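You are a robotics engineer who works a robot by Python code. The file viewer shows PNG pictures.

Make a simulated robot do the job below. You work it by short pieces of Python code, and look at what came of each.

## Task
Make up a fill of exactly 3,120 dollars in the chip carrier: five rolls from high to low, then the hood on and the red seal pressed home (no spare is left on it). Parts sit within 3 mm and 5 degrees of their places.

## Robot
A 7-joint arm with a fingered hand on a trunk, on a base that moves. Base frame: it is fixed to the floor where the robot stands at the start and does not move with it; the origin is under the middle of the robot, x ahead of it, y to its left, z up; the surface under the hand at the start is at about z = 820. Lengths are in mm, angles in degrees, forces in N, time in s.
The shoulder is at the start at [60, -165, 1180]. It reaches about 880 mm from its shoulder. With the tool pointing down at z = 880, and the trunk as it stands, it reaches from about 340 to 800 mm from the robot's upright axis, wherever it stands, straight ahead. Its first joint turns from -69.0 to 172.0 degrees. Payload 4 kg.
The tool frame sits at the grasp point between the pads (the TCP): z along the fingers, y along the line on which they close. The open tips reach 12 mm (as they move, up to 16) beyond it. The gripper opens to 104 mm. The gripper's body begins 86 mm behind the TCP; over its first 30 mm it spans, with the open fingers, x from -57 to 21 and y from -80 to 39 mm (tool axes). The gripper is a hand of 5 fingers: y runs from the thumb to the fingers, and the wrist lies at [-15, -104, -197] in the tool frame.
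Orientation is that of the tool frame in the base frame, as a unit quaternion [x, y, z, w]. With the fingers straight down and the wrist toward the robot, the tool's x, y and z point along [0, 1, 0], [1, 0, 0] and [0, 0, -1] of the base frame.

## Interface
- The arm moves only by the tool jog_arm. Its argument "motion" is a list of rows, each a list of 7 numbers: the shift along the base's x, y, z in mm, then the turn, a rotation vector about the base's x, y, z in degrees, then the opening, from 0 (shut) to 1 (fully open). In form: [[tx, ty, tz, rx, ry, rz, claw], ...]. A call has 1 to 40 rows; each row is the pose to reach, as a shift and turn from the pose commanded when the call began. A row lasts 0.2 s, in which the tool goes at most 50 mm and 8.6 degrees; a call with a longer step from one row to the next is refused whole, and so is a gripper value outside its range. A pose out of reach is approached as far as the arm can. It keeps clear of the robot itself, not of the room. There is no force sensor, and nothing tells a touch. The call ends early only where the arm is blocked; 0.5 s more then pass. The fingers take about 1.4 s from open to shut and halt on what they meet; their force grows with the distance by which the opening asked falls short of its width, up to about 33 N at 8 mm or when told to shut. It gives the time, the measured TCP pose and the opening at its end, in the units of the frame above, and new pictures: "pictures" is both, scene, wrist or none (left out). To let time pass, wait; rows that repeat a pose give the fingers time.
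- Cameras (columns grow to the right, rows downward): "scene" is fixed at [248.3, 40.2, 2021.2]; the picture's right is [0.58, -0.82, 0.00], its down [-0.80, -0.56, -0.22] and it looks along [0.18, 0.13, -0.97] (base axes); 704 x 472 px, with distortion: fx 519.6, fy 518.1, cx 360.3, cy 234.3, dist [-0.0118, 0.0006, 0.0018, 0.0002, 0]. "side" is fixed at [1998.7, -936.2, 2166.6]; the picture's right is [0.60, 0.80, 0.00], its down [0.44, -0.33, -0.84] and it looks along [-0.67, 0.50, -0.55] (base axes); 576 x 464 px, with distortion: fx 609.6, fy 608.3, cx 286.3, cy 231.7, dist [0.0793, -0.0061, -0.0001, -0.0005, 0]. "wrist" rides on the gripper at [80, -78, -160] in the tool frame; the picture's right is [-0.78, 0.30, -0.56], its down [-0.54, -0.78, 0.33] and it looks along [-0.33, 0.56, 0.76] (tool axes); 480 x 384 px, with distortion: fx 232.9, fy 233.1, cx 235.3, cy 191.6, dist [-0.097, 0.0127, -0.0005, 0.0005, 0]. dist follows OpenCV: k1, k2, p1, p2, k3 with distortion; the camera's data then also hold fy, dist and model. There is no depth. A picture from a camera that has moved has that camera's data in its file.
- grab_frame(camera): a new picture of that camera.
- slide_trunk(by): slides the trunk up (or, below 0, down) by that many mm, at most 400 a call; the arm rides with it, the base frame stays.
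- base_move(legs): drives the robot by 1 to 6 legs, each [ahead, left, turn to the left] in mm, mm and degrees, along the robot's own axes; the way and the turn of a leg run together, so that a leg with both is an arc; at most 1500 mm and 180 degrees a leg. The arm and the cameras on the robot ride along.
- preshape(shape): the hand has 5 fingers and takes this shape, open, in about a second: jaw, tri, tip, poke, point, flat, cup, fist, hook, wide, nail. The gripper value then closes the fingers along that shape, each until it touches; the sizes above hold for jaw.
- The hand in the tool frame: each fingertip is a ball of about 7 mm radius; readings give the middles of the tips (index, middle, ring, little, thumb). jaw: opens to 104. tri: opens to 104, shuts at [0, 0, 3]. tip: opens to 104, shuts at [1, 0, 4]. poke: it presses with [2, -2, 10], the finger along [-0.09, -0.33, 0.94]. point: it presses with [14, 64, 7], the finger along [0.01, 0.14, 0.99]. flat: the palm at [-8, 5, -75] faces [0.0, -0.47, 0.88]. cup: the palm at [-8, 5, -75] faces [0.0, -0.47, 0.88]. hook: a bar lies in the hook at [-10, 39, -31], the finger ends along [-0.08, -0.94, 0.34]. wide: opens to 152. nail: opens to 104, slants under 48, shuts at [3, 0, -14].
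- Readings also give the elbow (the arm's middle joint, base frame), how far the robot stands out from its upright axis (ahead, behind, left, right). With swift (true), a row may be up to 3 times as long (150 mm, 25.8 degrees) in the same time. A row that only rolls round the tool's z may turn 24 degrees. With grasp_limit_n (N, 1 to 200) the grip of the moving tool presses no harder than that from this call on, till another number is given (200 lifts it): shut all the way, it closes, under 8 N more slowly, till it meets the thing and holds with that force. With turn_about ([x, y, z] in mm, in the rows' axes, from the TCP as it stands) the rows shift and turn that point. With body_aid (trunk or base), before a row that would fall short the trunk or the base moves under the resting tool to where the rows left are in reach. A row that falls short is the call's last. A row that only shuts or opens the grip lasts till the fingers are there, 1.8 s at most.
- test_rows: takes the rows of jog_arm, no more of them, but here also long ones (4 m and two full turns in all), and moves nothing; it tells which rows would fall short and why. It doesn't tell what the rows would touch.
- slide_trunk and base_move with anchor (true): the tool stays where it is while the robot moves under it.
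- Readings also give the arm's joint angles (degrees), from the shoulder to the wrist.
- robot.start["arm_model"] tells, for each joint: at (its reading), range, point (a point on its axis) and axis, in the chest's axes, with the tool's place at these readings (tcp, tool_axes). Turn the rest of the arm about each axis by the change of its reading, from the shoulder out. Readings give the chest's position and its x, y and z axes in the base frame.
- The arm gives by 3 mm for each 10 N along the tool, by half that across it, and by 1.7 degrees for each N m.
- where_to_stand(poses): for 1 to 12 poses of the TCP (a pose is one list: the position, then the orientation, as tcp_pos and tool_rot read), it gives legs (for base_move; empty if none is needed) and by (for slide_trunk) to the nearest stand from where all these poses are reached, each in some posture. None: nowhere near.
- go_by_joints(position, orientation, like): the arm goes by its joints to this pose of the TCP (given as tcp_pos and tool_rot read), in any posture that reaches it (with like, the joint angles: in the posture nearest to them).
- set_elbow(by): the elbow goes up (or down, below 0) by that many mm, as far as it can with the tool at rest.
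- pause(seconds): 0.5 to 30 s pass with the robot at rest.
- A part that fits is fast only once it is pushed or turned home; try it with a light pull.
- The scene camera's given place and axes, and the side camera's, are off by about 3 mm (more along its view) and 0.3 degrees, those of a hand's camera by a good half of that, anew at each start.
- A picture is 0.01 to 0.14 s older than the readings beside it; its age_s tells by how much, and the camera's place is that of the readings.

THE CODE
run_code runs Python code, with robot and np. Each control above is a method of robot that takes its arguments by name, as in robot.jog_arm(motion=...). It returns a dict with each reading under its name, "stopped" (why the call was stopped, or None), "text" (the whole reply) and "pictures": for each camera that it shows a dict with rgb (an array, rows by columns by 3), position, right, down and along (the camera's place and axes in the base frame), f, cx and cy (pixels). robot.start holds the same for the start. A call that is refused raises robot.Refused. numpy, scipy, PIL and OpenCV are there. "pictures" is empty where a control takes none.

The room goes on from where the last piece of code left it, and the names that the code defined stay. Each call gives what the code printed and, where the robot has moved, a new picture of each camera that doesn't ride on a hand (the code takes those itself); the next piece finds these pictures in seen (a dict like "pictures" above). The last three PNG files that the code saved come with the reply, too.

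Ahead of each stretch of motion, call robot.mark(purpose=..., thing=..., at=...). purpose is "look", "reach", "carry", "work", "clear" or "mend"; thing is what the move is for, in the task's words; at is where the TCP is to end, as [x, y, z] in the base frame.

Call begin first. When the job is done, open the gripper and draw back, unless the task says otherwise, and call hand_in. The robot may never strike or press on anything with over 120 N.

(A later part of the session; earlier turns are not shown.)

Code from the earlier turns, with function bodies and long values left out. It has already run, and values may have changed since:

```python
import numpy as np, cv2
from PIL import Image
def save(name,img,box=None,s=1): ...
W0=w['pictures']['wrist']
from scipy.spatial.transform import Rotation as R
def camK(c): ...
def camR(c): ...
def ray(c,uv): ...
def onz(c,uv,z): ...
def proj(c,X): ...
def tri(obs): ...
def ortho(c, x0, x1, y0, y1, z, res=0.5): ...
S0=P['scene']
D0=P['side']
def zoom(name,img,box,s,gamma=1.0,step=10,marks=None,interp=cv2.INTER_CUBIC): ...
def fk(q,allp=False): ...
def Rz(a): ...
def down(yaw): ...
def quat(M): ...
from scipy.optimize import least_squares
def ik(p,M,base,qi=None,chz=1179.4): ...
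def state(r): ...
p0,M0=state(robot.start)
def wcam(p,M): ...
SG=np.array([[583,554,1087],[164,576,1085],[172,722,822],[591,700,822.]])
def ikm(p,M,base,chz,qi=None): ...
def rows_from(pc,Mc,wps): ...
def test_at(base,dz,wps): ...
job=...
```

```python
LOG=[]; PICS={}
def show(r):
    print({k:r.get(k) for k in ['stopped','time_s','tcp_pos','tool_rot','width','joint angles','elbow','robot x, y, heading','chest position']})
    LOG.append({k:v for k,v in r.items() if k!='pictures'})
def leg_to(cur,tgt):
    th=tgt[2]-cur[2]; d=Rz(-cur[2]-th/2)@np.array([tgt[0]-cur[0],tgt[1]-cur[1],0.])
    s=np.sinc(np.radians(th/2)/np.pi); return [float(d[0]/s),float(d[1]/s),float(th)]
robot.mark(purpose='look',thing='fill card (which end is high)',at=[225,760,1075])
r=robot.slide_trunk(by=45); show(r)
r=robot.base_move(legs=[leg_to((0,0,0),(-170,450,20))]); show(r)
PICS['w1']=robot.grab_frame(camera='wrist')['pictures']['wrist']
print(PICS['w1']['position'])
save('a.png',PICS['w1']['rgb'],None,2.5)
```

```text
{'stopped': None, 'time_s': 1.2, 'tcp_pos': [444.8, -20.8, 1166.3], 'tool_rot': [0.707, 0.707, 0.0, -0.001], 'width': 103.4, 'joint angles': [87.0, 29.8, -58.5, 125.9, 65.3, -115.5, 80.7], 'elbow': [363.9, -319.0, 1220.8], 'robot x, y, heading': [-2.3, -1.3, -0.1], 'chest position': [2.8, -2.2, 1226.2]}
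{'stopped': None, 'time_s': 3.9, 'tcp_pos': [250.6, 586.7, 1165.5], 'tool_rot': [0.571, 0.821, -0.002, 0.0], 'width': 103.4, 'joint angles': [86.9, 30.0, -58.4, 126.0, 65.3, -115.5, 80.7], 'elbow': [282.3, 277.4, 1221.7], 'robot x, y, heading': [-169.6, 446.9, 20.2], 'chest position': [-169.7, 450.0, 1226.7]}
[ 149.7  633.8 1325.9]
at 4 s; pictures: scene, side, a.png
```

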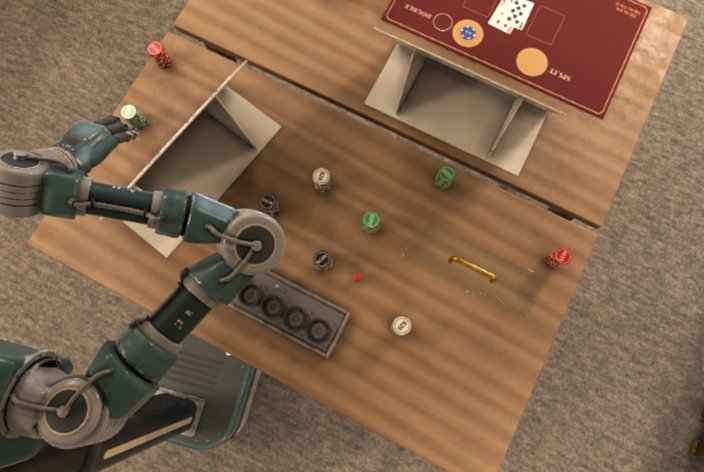

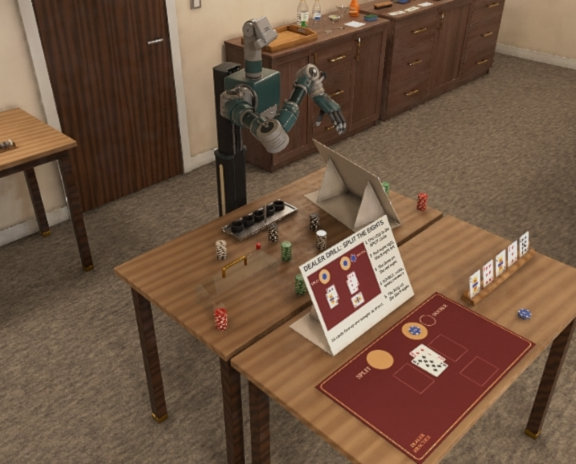

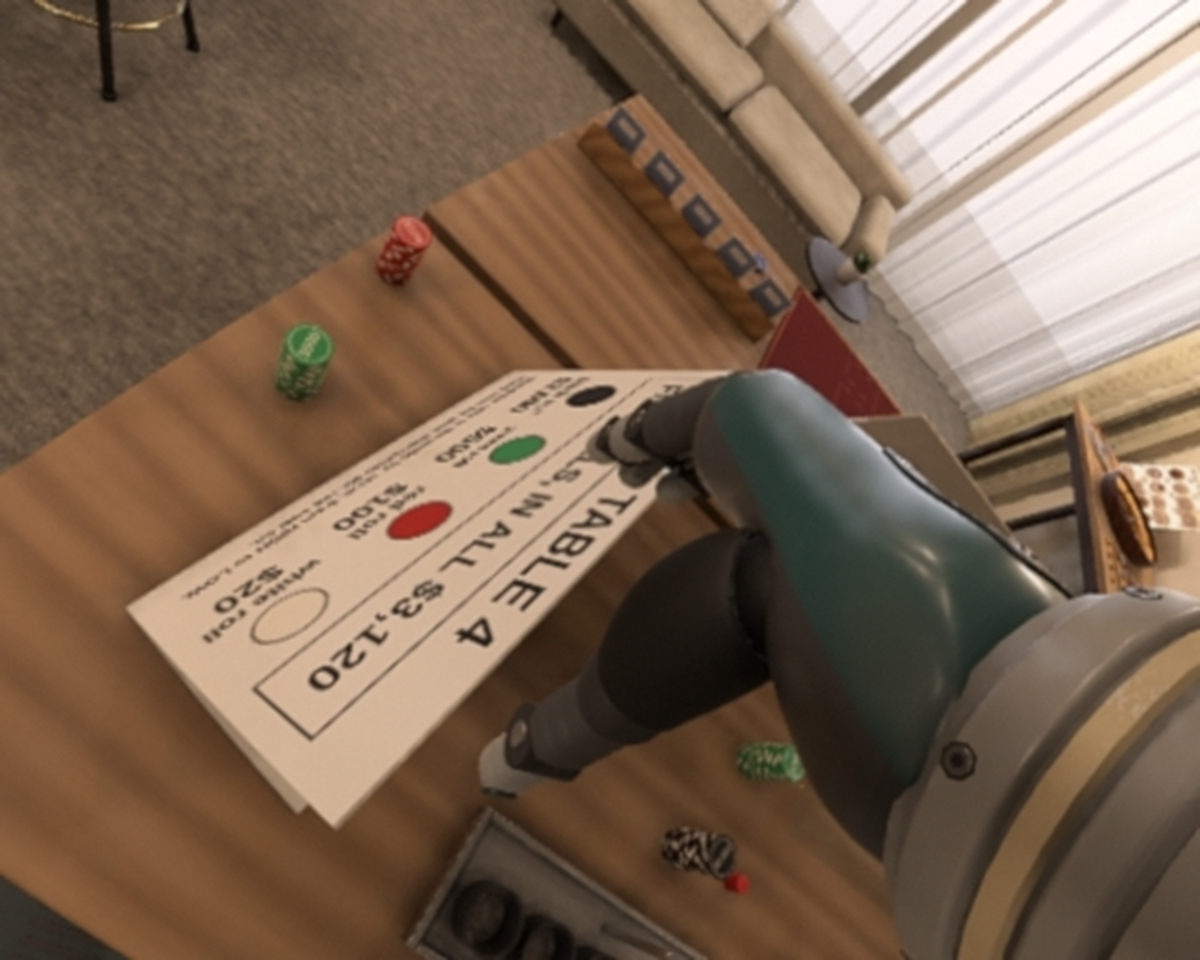

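```python
S1=seen['scene']; D1=seen['side']
def plane(c,O,U,V,w,h,res):
    a=np.arange(0,w,res); b=np.arange(0,h,res); A,B=np.meshgrid(a,b)
    X=O+A.ravel()[:,None]*U+B.ravel()[:,None]*V
    p=proj(c,X).reshape(A.shape+(2,)).astype(np.float32)
    return cv2.remap(np.asarray(c['rgb']),p[...,0],p[...,1],cv2.INTER_CUBIC)
U=(SG[1]-SG[0]); U/=np.linalg.norm(U); V=SG[2]-SG[1]; V-=U*(U@V); V/=np.linalg.norm(V)
o=plane(PICS['w1'],SG[0]-20*U-20*V,U,V,470,380,0.35)
Image.fromarray(o).save('a.png')
zoom('b.png',PICS['w1']['rgb'],(150,310,310,383),8,0.6,20);
```

```text
at 4 s; pictures: a.png, b.png
```

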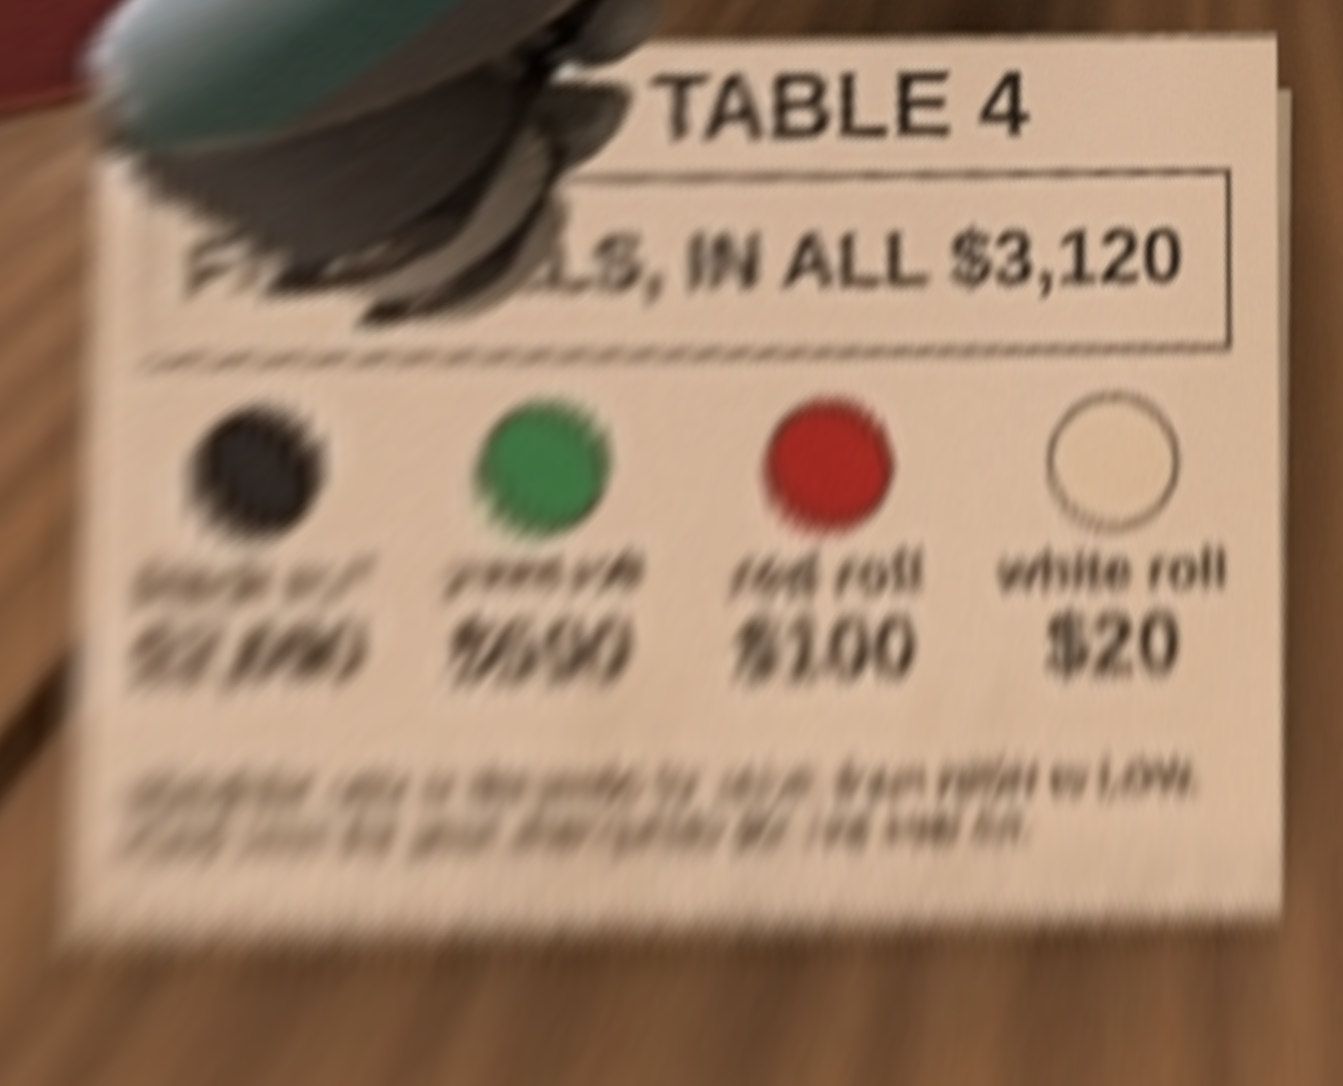

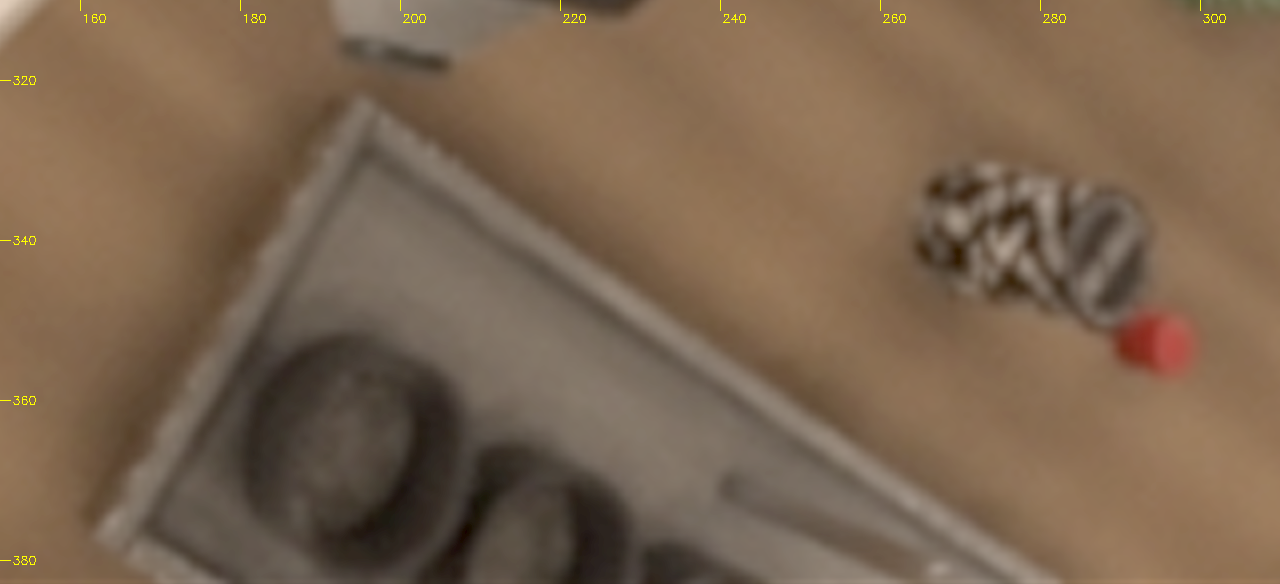

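```python
zoom('a.png',S1['rgb'],(390,215,560,335),8,1.0,10);
f=S1['rgb'].astype(float)+1
ch=np.log(f[...,0])-np.log(f[...,1])
ch=cv2.GaussianBlur(ch,(0,0),0.8)
sub=ch[215:335,390:560]; lo,hi=np.percentile(sub,[3,90])
g=np.clip((ch-lo)/(hi-lo),0,1)*255
zoom('b.png',np.dstack([g]*3).astype(np.uint8),(390,215,560,335),8,1.0,10);
f=W0['rgb'].astype(float)+1
ch=cv2.GaussianBlur(np.log(f[...,0])-np.log(f[...,1]),(0,0),0.8)
sub=ch[150:280,80:240]; lo,hi=np.percentile(sub,[2,95])
g=np.clip((ch-lo)/(hi-lo),0,1)*255
zoom('c.png',np.dstack([g]*3).astype(np.uint8),(80,150,280,290),7,1.0,10);
```

```text
at 4 s; pictures: a.png, b.png, c.png
```

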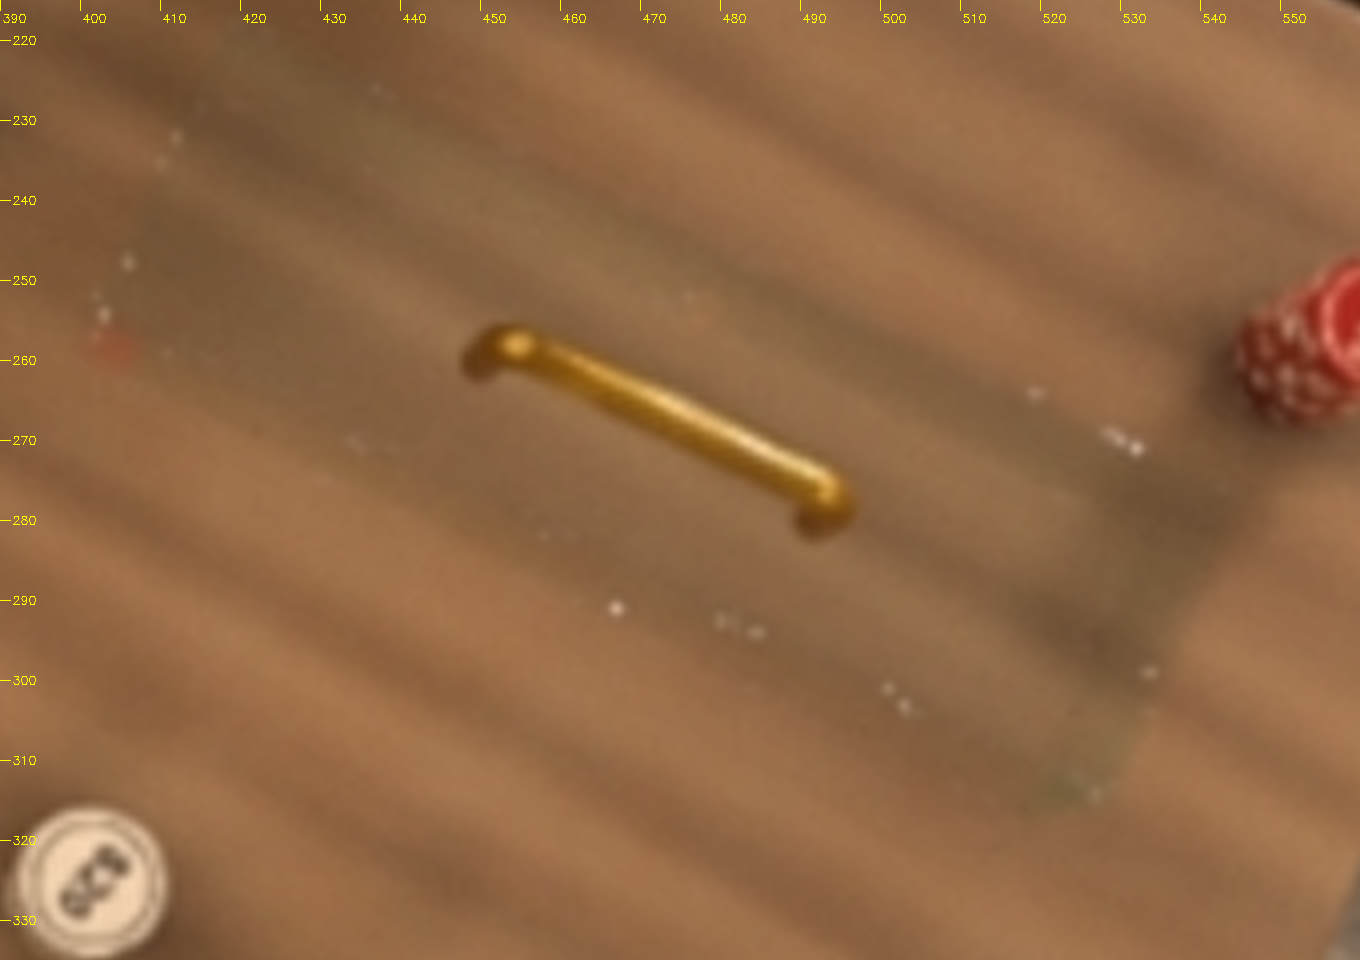

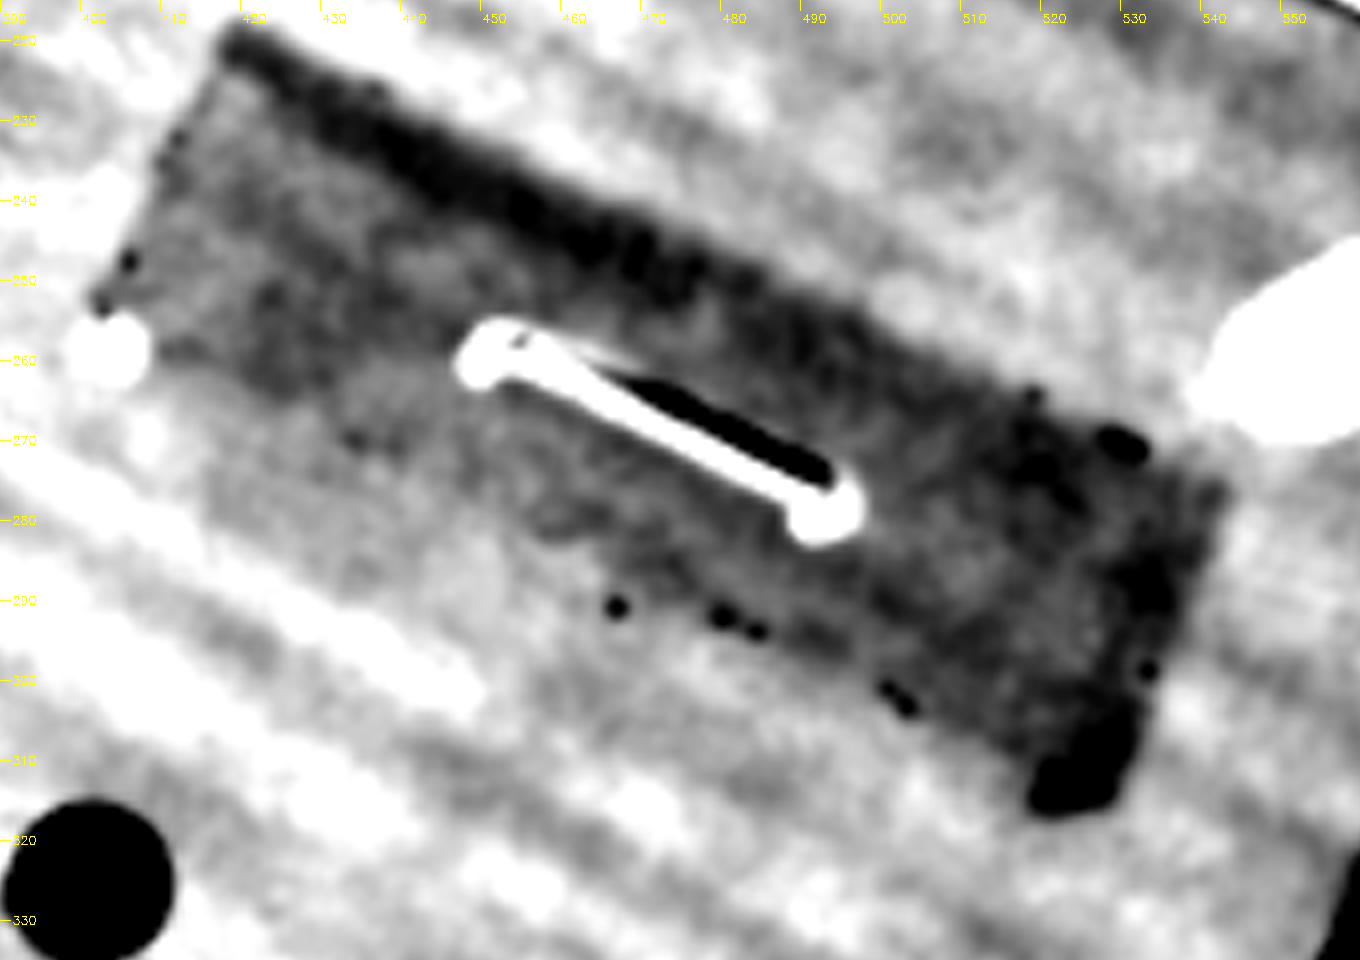

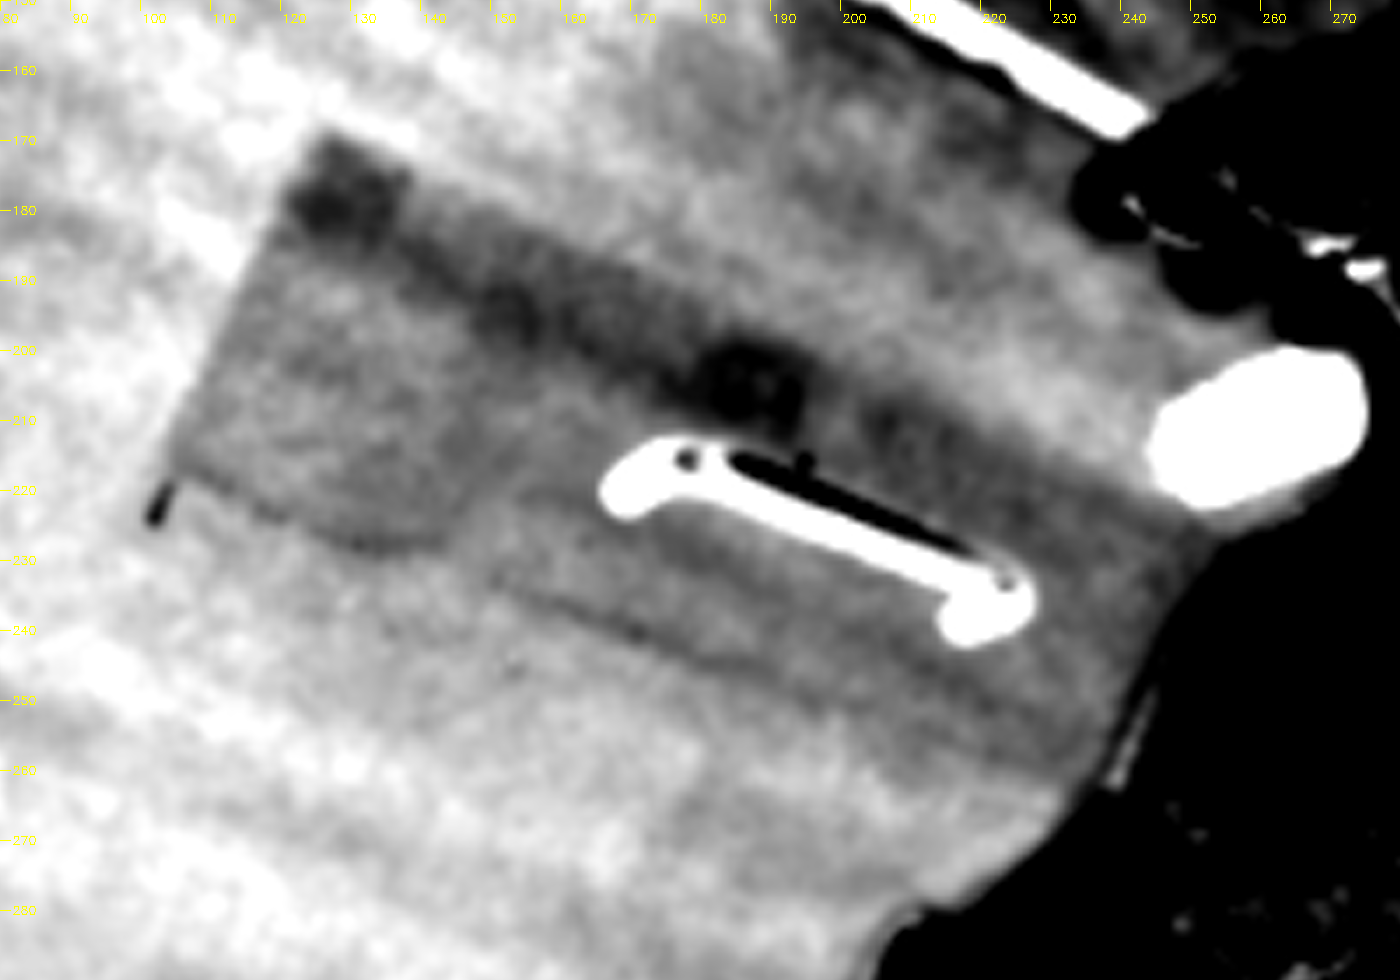

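```python
robot.mark(purpose='reach',thing='black $2,000 roll',at=[364,224,872])
r=robot.base_move(legs=[leg_to((-169.6,446.9,20.2),(-125,50,20.2))]); show(r)
r=robot.preshape(shape='tri'); show(r); print(r['fingertips'])
def wpic(name):
    g=robot.grab_frame(camera='wrist'); PICS[name]=g['pictures']['wrist']; return PICS[name]
c=wpic('w2'); print(c['position'])
p,M=state(r); print(M.T@(c['position']-p))
zoom('a.png',c['rgb'],(0,0,480,384),3,0.8,20);
```

```text
{'stopped': None, 'time_s': 6.9, 'tcp_pos': [296.4, 188.6, 1165.9], 'tool_rot': [0.571, 0.821, -0.001, 0.0], 'width': 103.4, 'joint angles': [87.1, 29.6, -58.6, 125.9, 65.3, -115.6, 80.9], 'elbow': [325.6, -118.1, 1220.7], 'robot x, y, heading': [-126.6, 52.4, 20.2], 'chest position': [-123.4, 50.4, 1226.9]}
{'stopped': None, 'time_s': 7.8, 'tcp_pos': [297.1, 185.5, 1165.7], 'tool_rot': [0.572, 0.82, 0.0, -0.001], 'width': 102.1, 'joint angles': [87.0, 29.8, -58.5, 126.0, 65.4, -115.6, 80.9], 'elbow': [325.8, -122.8, 1219.7], 'robot x, y, heading': [-126.4, 52.1, 20.2], 'chest position': [-121.8, 49.8, 1227.5]}
[[9.1, 57.6, 3.3], [-9.2, 58.4, 4.4], [-24.6, -7.4, -52.9], [-36.2, -9.0, -56.6], [-0.3, -58.9, 2.0]]
[ 197.4  233.9 1327.4]
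[  80.11944507  -77.03502754 -161.48070799]
at 8 s; pictures: scene, side, a.png
```

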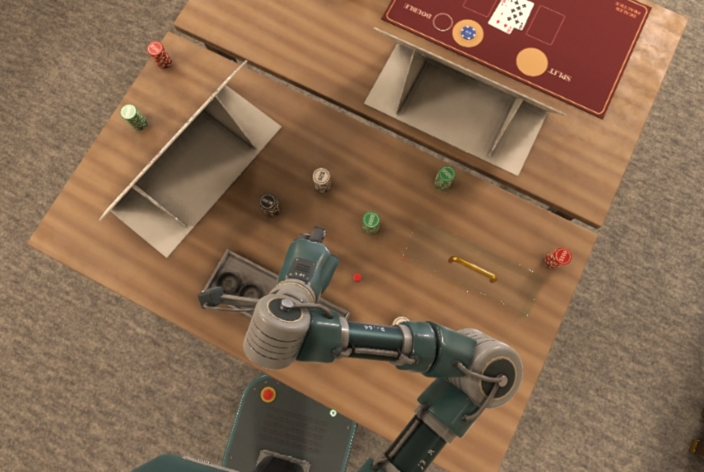

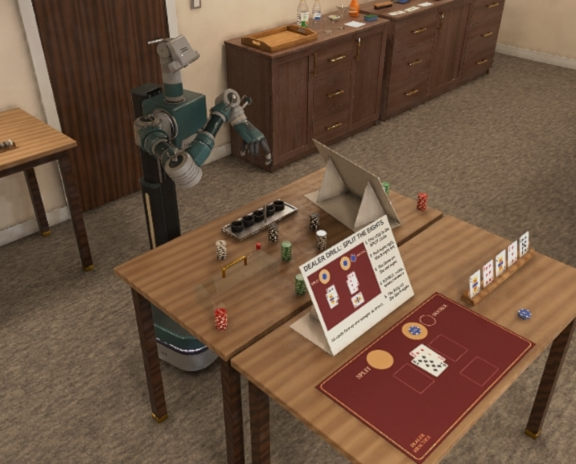

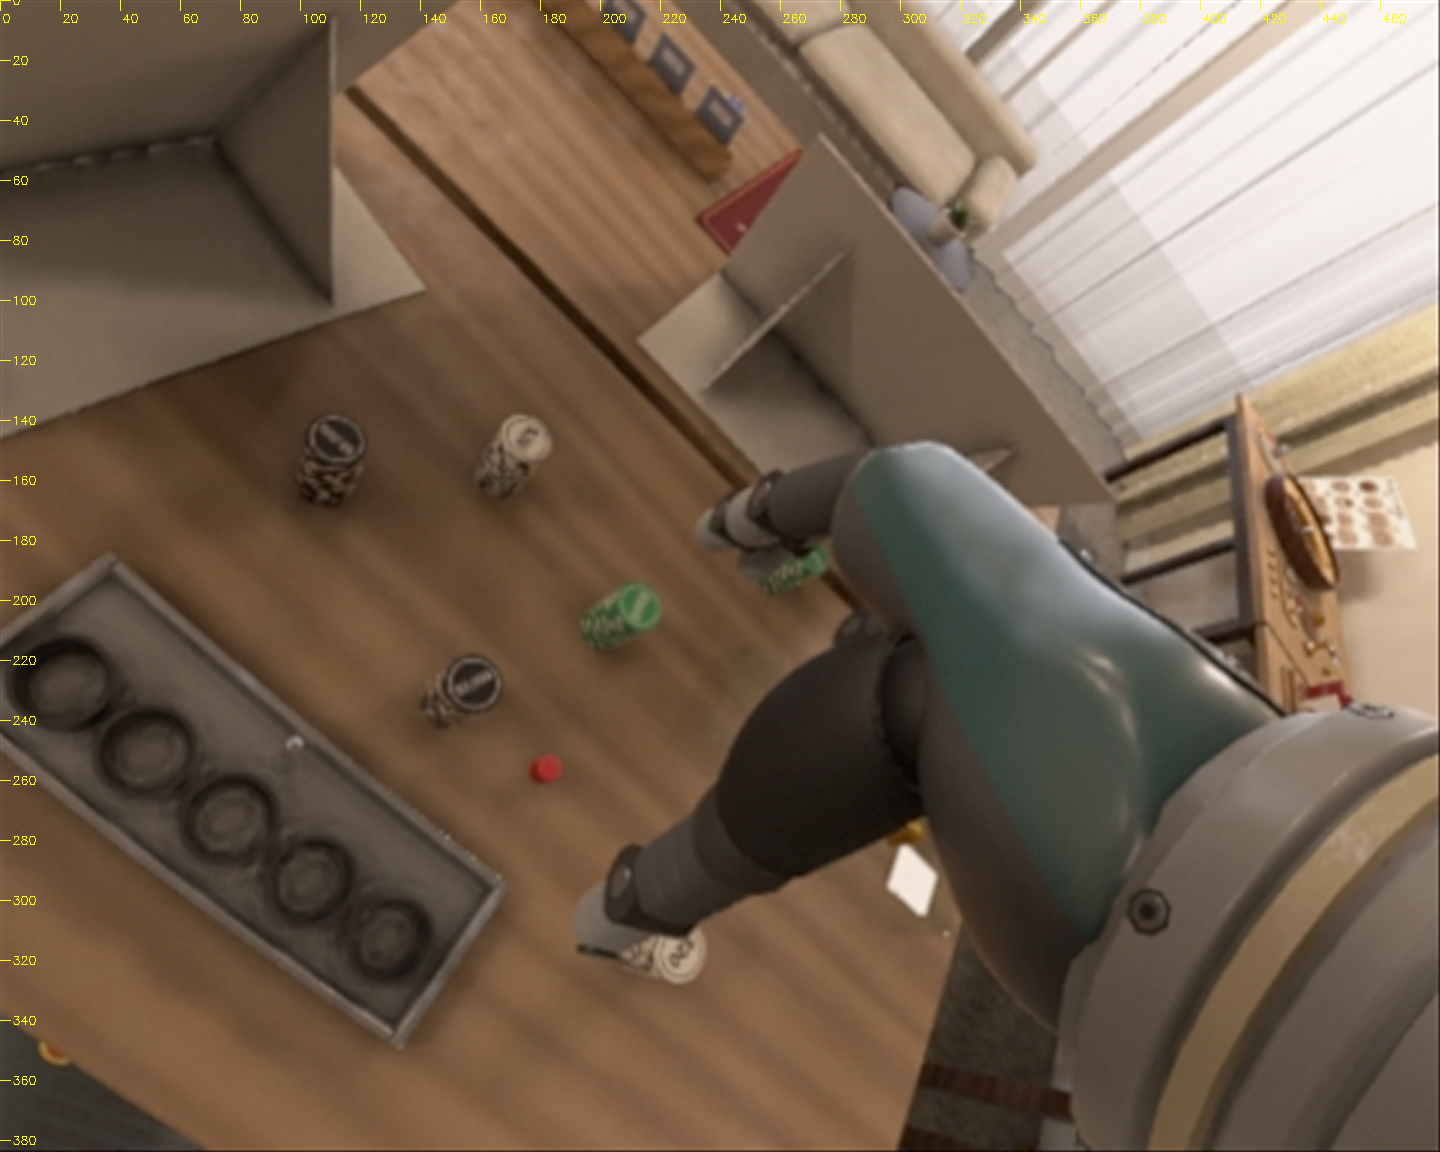

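```python
from scipy.ndimage import map_coordinates, gaussian_filter1d
def samp(c,X,chan=None):
    p=proj(c,X.reshape(-1,3)); im=np.asarray(c['rgb']).astype(float)
    out=np.stack([map_coordinates(im[...,k],[p[:,1],p[:,0]],order=3,mode='nearest') for k in range(3)],-1)
    return out.reshape(X.shape[:-1]+(3,))
def otile(c,C,half=35,res=0.2,gamma=0.7,circles=(),grid=True):
    o=ortho(c,C[0]-half,C[0]+half,C[1]-half,C[1]+half,C[2],res)
    o=np.ascontiguousarray(np.clip((o/255.)**gamma*255,0,255).astype(np.uint8))
    n=half/res
    for (x,y,rr) in circles:
        for a in np.arange(0,360,12):
            cv2.circle(o,(int(round(n-(y+rr*np.sin(np.radians(a))-C[1])/res)),int(round(n-(x+rr*np.cos(np.radians(a))-C[0])/res))),1,(0,255,255),-1)
    if grid: cv2.drawMarker(o,(int(n),int(n)),(255,255,0),cv2.MARKER_CROSS,12,1)
    return o
def sheet(name,tiles,n):
    h=max(t.shape[0] for t in tiles); w=max(t.shape[1] for t in tiles)
    ts=[np.pad(t,((0,h-t.shape[0]),(0,w-t.shape[1]),(0,0))) for t in tiles]
    while len(ts)%n: ts.append(np.zeros_like(ts[0]))
    Image.fromarray(np.vstack([np.hstack(ts[i:i+n]) for i in range(0,len(ts),n)])).save(name)
PICS['w0']=W0; PICS['s0']=S0; PICS['s1']=S1; PICS['d0']=D0
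L0={'blackA':(364,224,887),'blackB':(400,404,887),'whiteB':(519,339,887),'greenA':(499,186,887),'whiteA':(344,-3,887),'seal':(379,139,842)}
tiles=[]
for pn in ['s0','w2','w0','d0']:
    for k,C in L0.items(): tiles.append(otile(PICS[pn],C,35,0.3,circles=[(C[0],C[1],19.5 if k!='seal' else 9)]))
sheet('a.png',tiles,6)
tiles=[np.clip((ortho(PICS[pn],140,320,80,440,858,0.3)/255.)**0.6*255,0,255).astype(np.uint8) for pn in ['s0','w2']]
sheet('b.png',tiles,1)
```

```text
at 8 s; pictures: a.png, b.png
```

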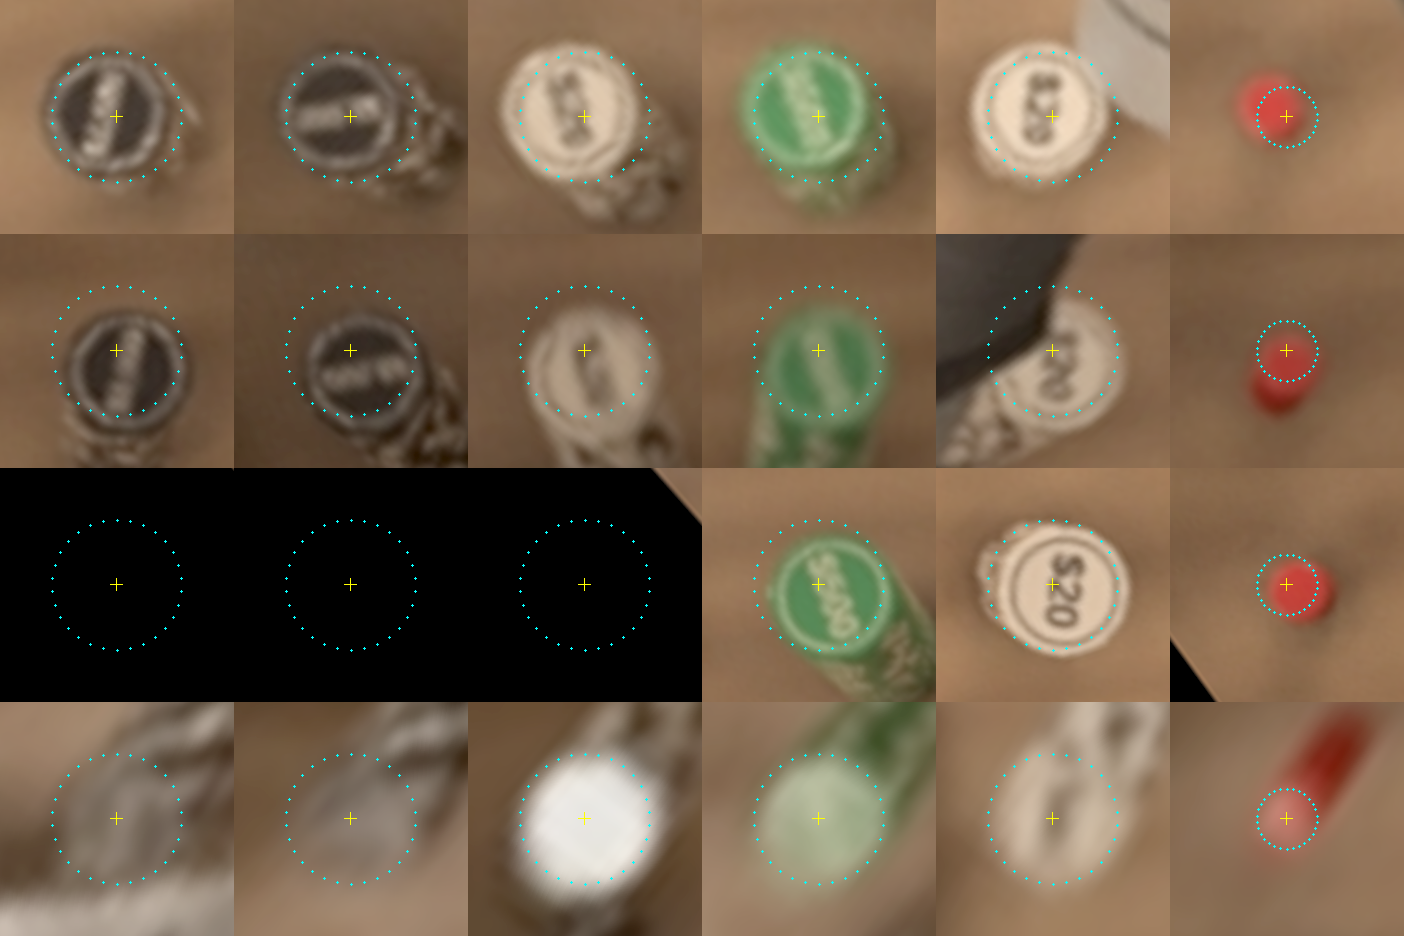

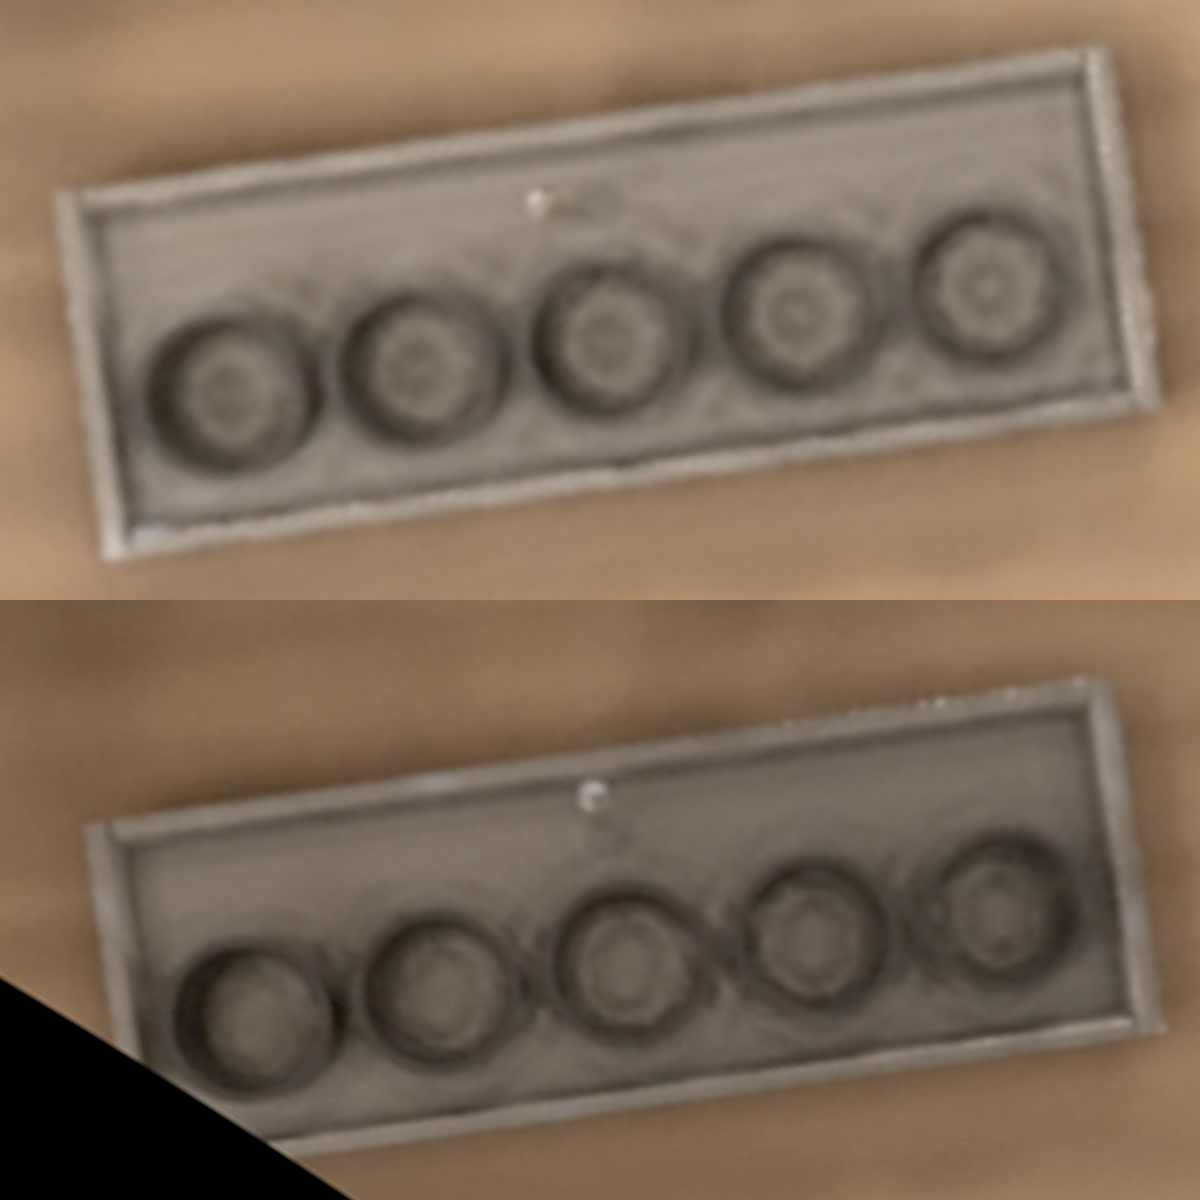

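```python
from scipy.spatial.transform import Slerp
CP=np.array([296.7,187.0,1165.8]); CM=down(20.2); CC=1.0
HIST=[]
def plan(wps,vmax=42,blend=35,wmax=7.5,acc=22,vend=None):
    ps=[CP.copy()];Ms=[CM.copy()];cs=[CC]
    for p,M,c in wps:
        ps.append(np.array(p,float)); Ms.append(Ms[-1] if M is None else (down(M) if np.isscalar(M) else M)); cs.append(cs[-1] if c is None else c)
    ps=np.array(ps); rv=np.array([np.degrees(R.from_matrix(M@CM.T).as_rotvec()) for M in Ms])
    k=vmax/wmax
    Z=np.c_[ps-CP,rv*k,cs]
    dist=lambda a,b:max(np.linalg.norm(a[:3]-b[:3]),np.linalg.norm(a[3:6]-b[3:6]),1e-6)
    pts=[Z[0]]
    for i in range(1,len(Z)-1):
        d0=dist(Z[i-1],Z[i]); d1=dist(Z[i],Z[i+1]); b=blend[i-1] if np.ndim(blend) else blend
        a=Z[i]+(Z[i-1]-Z[i])*min(b/d0,0.5); e=Z[i]+(Z[i+1]-Z[i])*min(b/d1,0.5)
        for t in np.linspace(0,1,12): pts.append((1-t)**2*a+2*t*(1-t)*Z[i]+t*t*e)
    pts.append(Z[-1]); pts=np.array(pts)
    s=np.r_[0,np.cumsum([dist(pts[i],pts[i+1]) for i in range(len(pts)-1)])]; L=s[-1]
    ss=np.linspace(0,L,600); v=np.minimum(vmax,np.minimum(np.sqrt(2*acc*ss+16),np.sqrt(2*acc*(L-ss)+16)))
    if vend is not None: v=np.minimum(v,np.sqrt(vend[0]**2+2*acc*np.maximum(0,L-vend[1]-ss)))
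    t=np.r_[0,np.cumsum(np.diff(ss)/((v[1:]+v[:-1])/2))]; n=max(1,int(np.ceil(t[-1])))
    si=np.interp(np.arange(1,n+1)*t[-1]/n,t,ss)
    rows=np.stack([np.interp(si,s,pts[:,j]) for j in range(7)],1); rows[:,3:6]/=k; rows[:,6]=np.clip(rows[:,6],0,1)
    return rows,ps[-1],Ms[-1],cs[-1]
def go(wps,test=True,kw=None,**a):
    global CP,CM,CC,LAST
    rows,p,M,c=plan(wps,**a)
    if test:
        t=robot.test_rows(motion=rows.tolist())['text']
        if not t.startswith('every row'): print('NOT MOVED',t); return None
    r=robot.jog_arm(motion=rows.tolist(),**(kw or {}))
    CP,CM,CC=p,M,c; LAST=r; rep(r,len(rows)); return r
def rep(r,n=0):
    p,M=state(r); e=p-CP; er=np.degrees(R.from_matrix(M@CM.T).as_rotvec())
    HIST.append((CP.copy(),CM.copy(),p,M))
    print('rows',n,'t',r['time_s'],'stopped',r['stopped'],'cmd',CP.round(1),'err',e.round(1),er.round(2),'w',r['width'],'q',r['joint angles'],'chest',r['chest position'])
def grip(c,limit=None,n=1):
    global CC,LAST
    kw={} if limit is None else {'grasp_limit_n':limit}
    r=robot.jog_arm(motion=[[0,0,0,0,0,0,float(c)]]*n,**kw); CC=c; LAST=r; rep(r,n); print(r['fingertips']); return r
PC={}
def wpic(name):
    g=robot.grab_frame(camera='wrist'); c=g['pictures']['wrist']; PICS[name]=c; PC[name]=(CP.copy(),CM.copy(),LAST)
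    print(name,'cam in cmd tool',(CM.T@(c['position']-CP)).round(1)); return c
LAST=r; PC['w2']=(CP.copy(),CM.copy(),r)
r=go([((358,220,990),12,0.7),((358,220,935),10,0.62)])
print(r['fingertips'])
c=wpic('w3'); zoom('a.png',c['rgb'],(0,0,480,384),3,0.8,20);
```

```text
rows 8 t 10.6 stopped None cmd [358. 220. 935.] err [-0.8  1.4 -0.1] [0.16 0.01 0.39] w 63.7 q [75.0, 30.4, -90.4, 114.4, 37.8, -91.0, 94.6] chest [-123.2, 50.1, 1227.5]
[[7.6, 38.7, 4.1], [-8.5, 39.1, 4.5], [-24.8, -6.5, -55.3], [-35.5, -8.5, -62.0], [-0.1, -39.8, 2.3]]
w3 cam in cmd tool [  79.6  -79.1 -160.3]
at 11 s; pictures: scene, side, a.png
```

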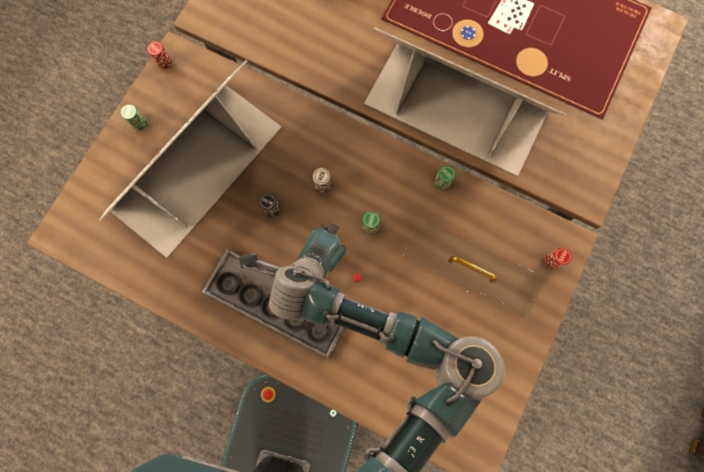

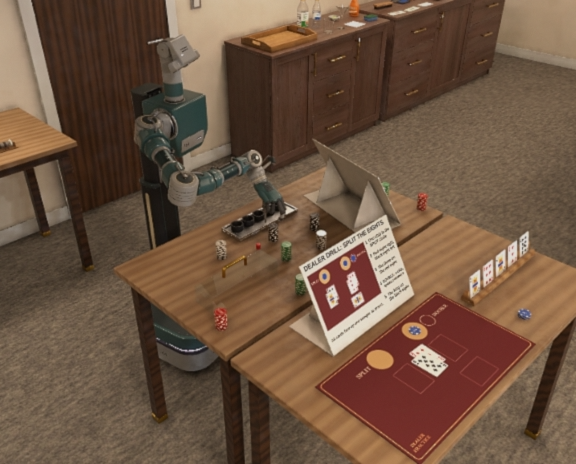

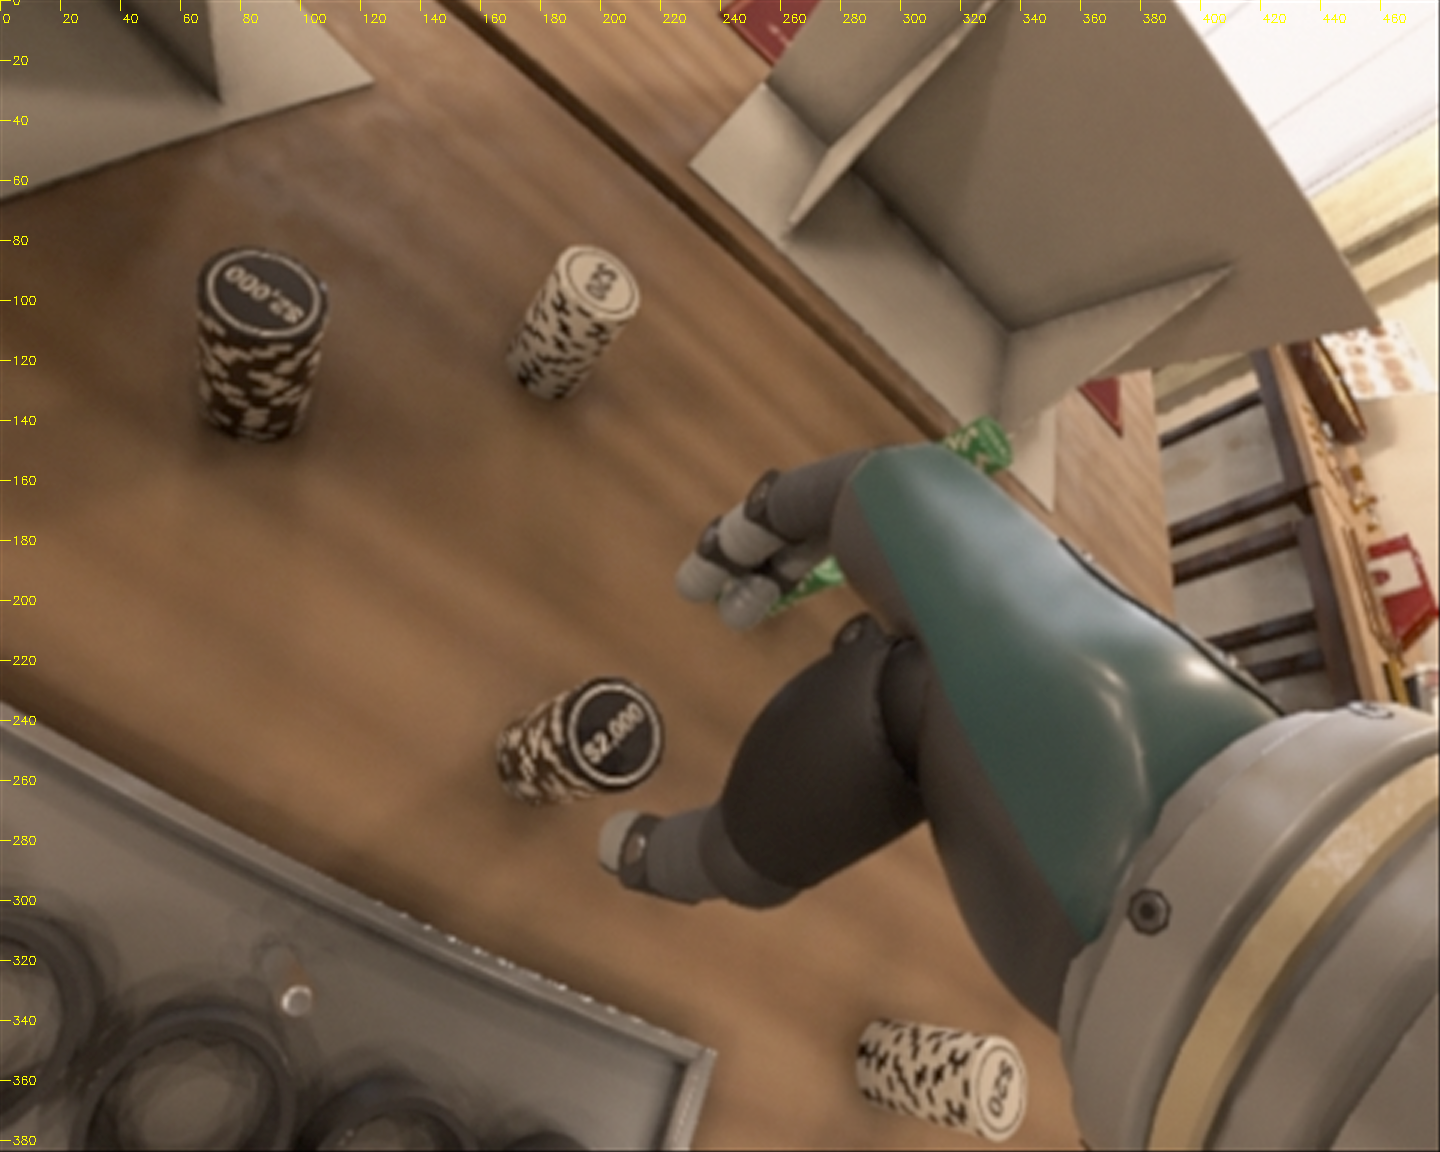

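```python
def circ_fit(P2,c0,r0,fixr=False,sc=0.3):
    f=lambda x: np.hypot(P2[:,0]-x[0],P2[:,1]-x[1])-(r0 if fixr else x[2])
    r=least_squares(f,[c0[0],c0[1],r0],loss='cauchy',f_scale=sc); return r.x,np.abs(f(r.x))
def fit_ring(c,C,r0=16.8,pol=1,win=2.5,mode='ridge',angs=None,search=6,fixr=False,w=(0.33,0.34,0.33)):
    C=np.array(C,float); A=np.radians(np.arange(0,360,6) if angs is None else angs); dirs=np.c_[np.cos(A),np.sin(A),0*A]; w=np.array(w)
    im=np.asarray(c['rgb']).astype(float)@w
    def sm(X):
        p=proj(c,X.reshape(-1,3)); return map_coordinates(im,[p[:,1],p[:,0]],order=3,mode='nearest').reshape(X.shape[:-1])
    if search:
        g=np.arange(-search,search+.1,0.75); G=np.array([(a,b,0) for a in g for b in g])+C
        X=G[:,None,None,:]+dirs[None,:,None,:]*np.array([r0-2,r0,r0+2])[None,None,:,None]
        v=sm(X); sc=pol*(np.minimum(pol*(v[...,1]-v[...,0]),pol*(v[...,1]-v[...,2]))*pol if mode=='ridge' else v[...,2]-v[...,0])
        C=G[np.argmax(np.clip(sc,-15,15).sum(1))]
    rr=r0
    for it in range(3):
        t=np.arange(-win,win+.01,0.1); X=C+dirs[:,None,:]*(rr+t)[None,:,None]; v=sm(X)*pol
        if mode!='ridge': v=np.gradient(gaussian_filter1d(v,2,axis=1),axis=1)
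        j=v.argmax(1); ok=(j>1)&(j<len(t)-2); Pn=(C+dirs*(rr+t[j])[:,None])[ok]
        x,e=circ_fit(Pn[:,:2],C,r0 if fixr else rr,fixr); C=np.array([x[0],x[1],C[2]]); rr=r0 if fixr else x[2]
    return C,rr,int((e<0.5).sum()),Pn
OBS={}
L0={'blackA':(358,220,887),'blackB':(394,400,887),'whiteB':(513,336,887),'greenA':(493,183,887),'whiteA':(340,-6,887),'greenB':(686,105,887),'red':(673,-212,887)}
use={'s0':['blackA','blackB','whiteB','greenA','whiteA','greenB','red'],'w0':['greenA','whiteA','greenB'],'w2':['blackA','blackB','whiteB','greenA'],'w3':['blackA','blackB','whiteB','whiteA']}
tiles=[]
for pn,ks in use.items():
    for k in ks:
        C=np.array(L0[k],float)+([7,6,0] if pn=='s0' else 0)
        C,rr,n,Pn=fit_ring(PICS[pn],C,16.6,-1 if 'white' in k else 1)
        print(pn,k,C.round(1),round(rr,2),n); OBS[(pn,k)]=proj(PICS[pn],C)[0]
        tiles.append(otile(PICS[pn],C,30,0.26,circles=[(C[0],C[1],rr)]))
sheet('a.png',tiles,6)
```

```text
s0 blackA [364.8 227.4 887. ] 15.81 42
s0 blackB [401.7 407.9 887. ] 15.88 53
s0 whiteB [520.9 343.5 887. ] 15.73 42
s0 greenA [502.  190.2 887. ] 15.8 46
s0 whiteA [3.463e+02 4.000e-01 8.870e+02] 15.92 43
s0 greenB [692.6 110.5 887. ] 15.78 47
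s0 red [ 679.6 -206.1  887. ] 15.62 45
w0 greenA [495.6 181.8 887. ] 15.6 58
w0 whiteA [342.   -6.5 887. ] 15.55 60
w0 greenB [684.8 103.9 887. ] 15.68 51
w2 blackA [358.  220.8 887. ] 15.48 57
w2 blackB [394. 400. 887.] 15.53 48
w2 whiteB [512.  335.8 887. ] 15.73 21
w2 greenA [494.4 184.2 887. ] 15.58 27
w3 blackA [357.8 219.6 887. ] 15.57 60
w3 blackB [393.1 397.3 887. ] 15.53 60
w3 whiteB [510.7 334.6 887. ] 15.44 47
w3 whiteA [340.5  -4.8 887. ] 15.56 50
at 11 s; pictures: a.png
```

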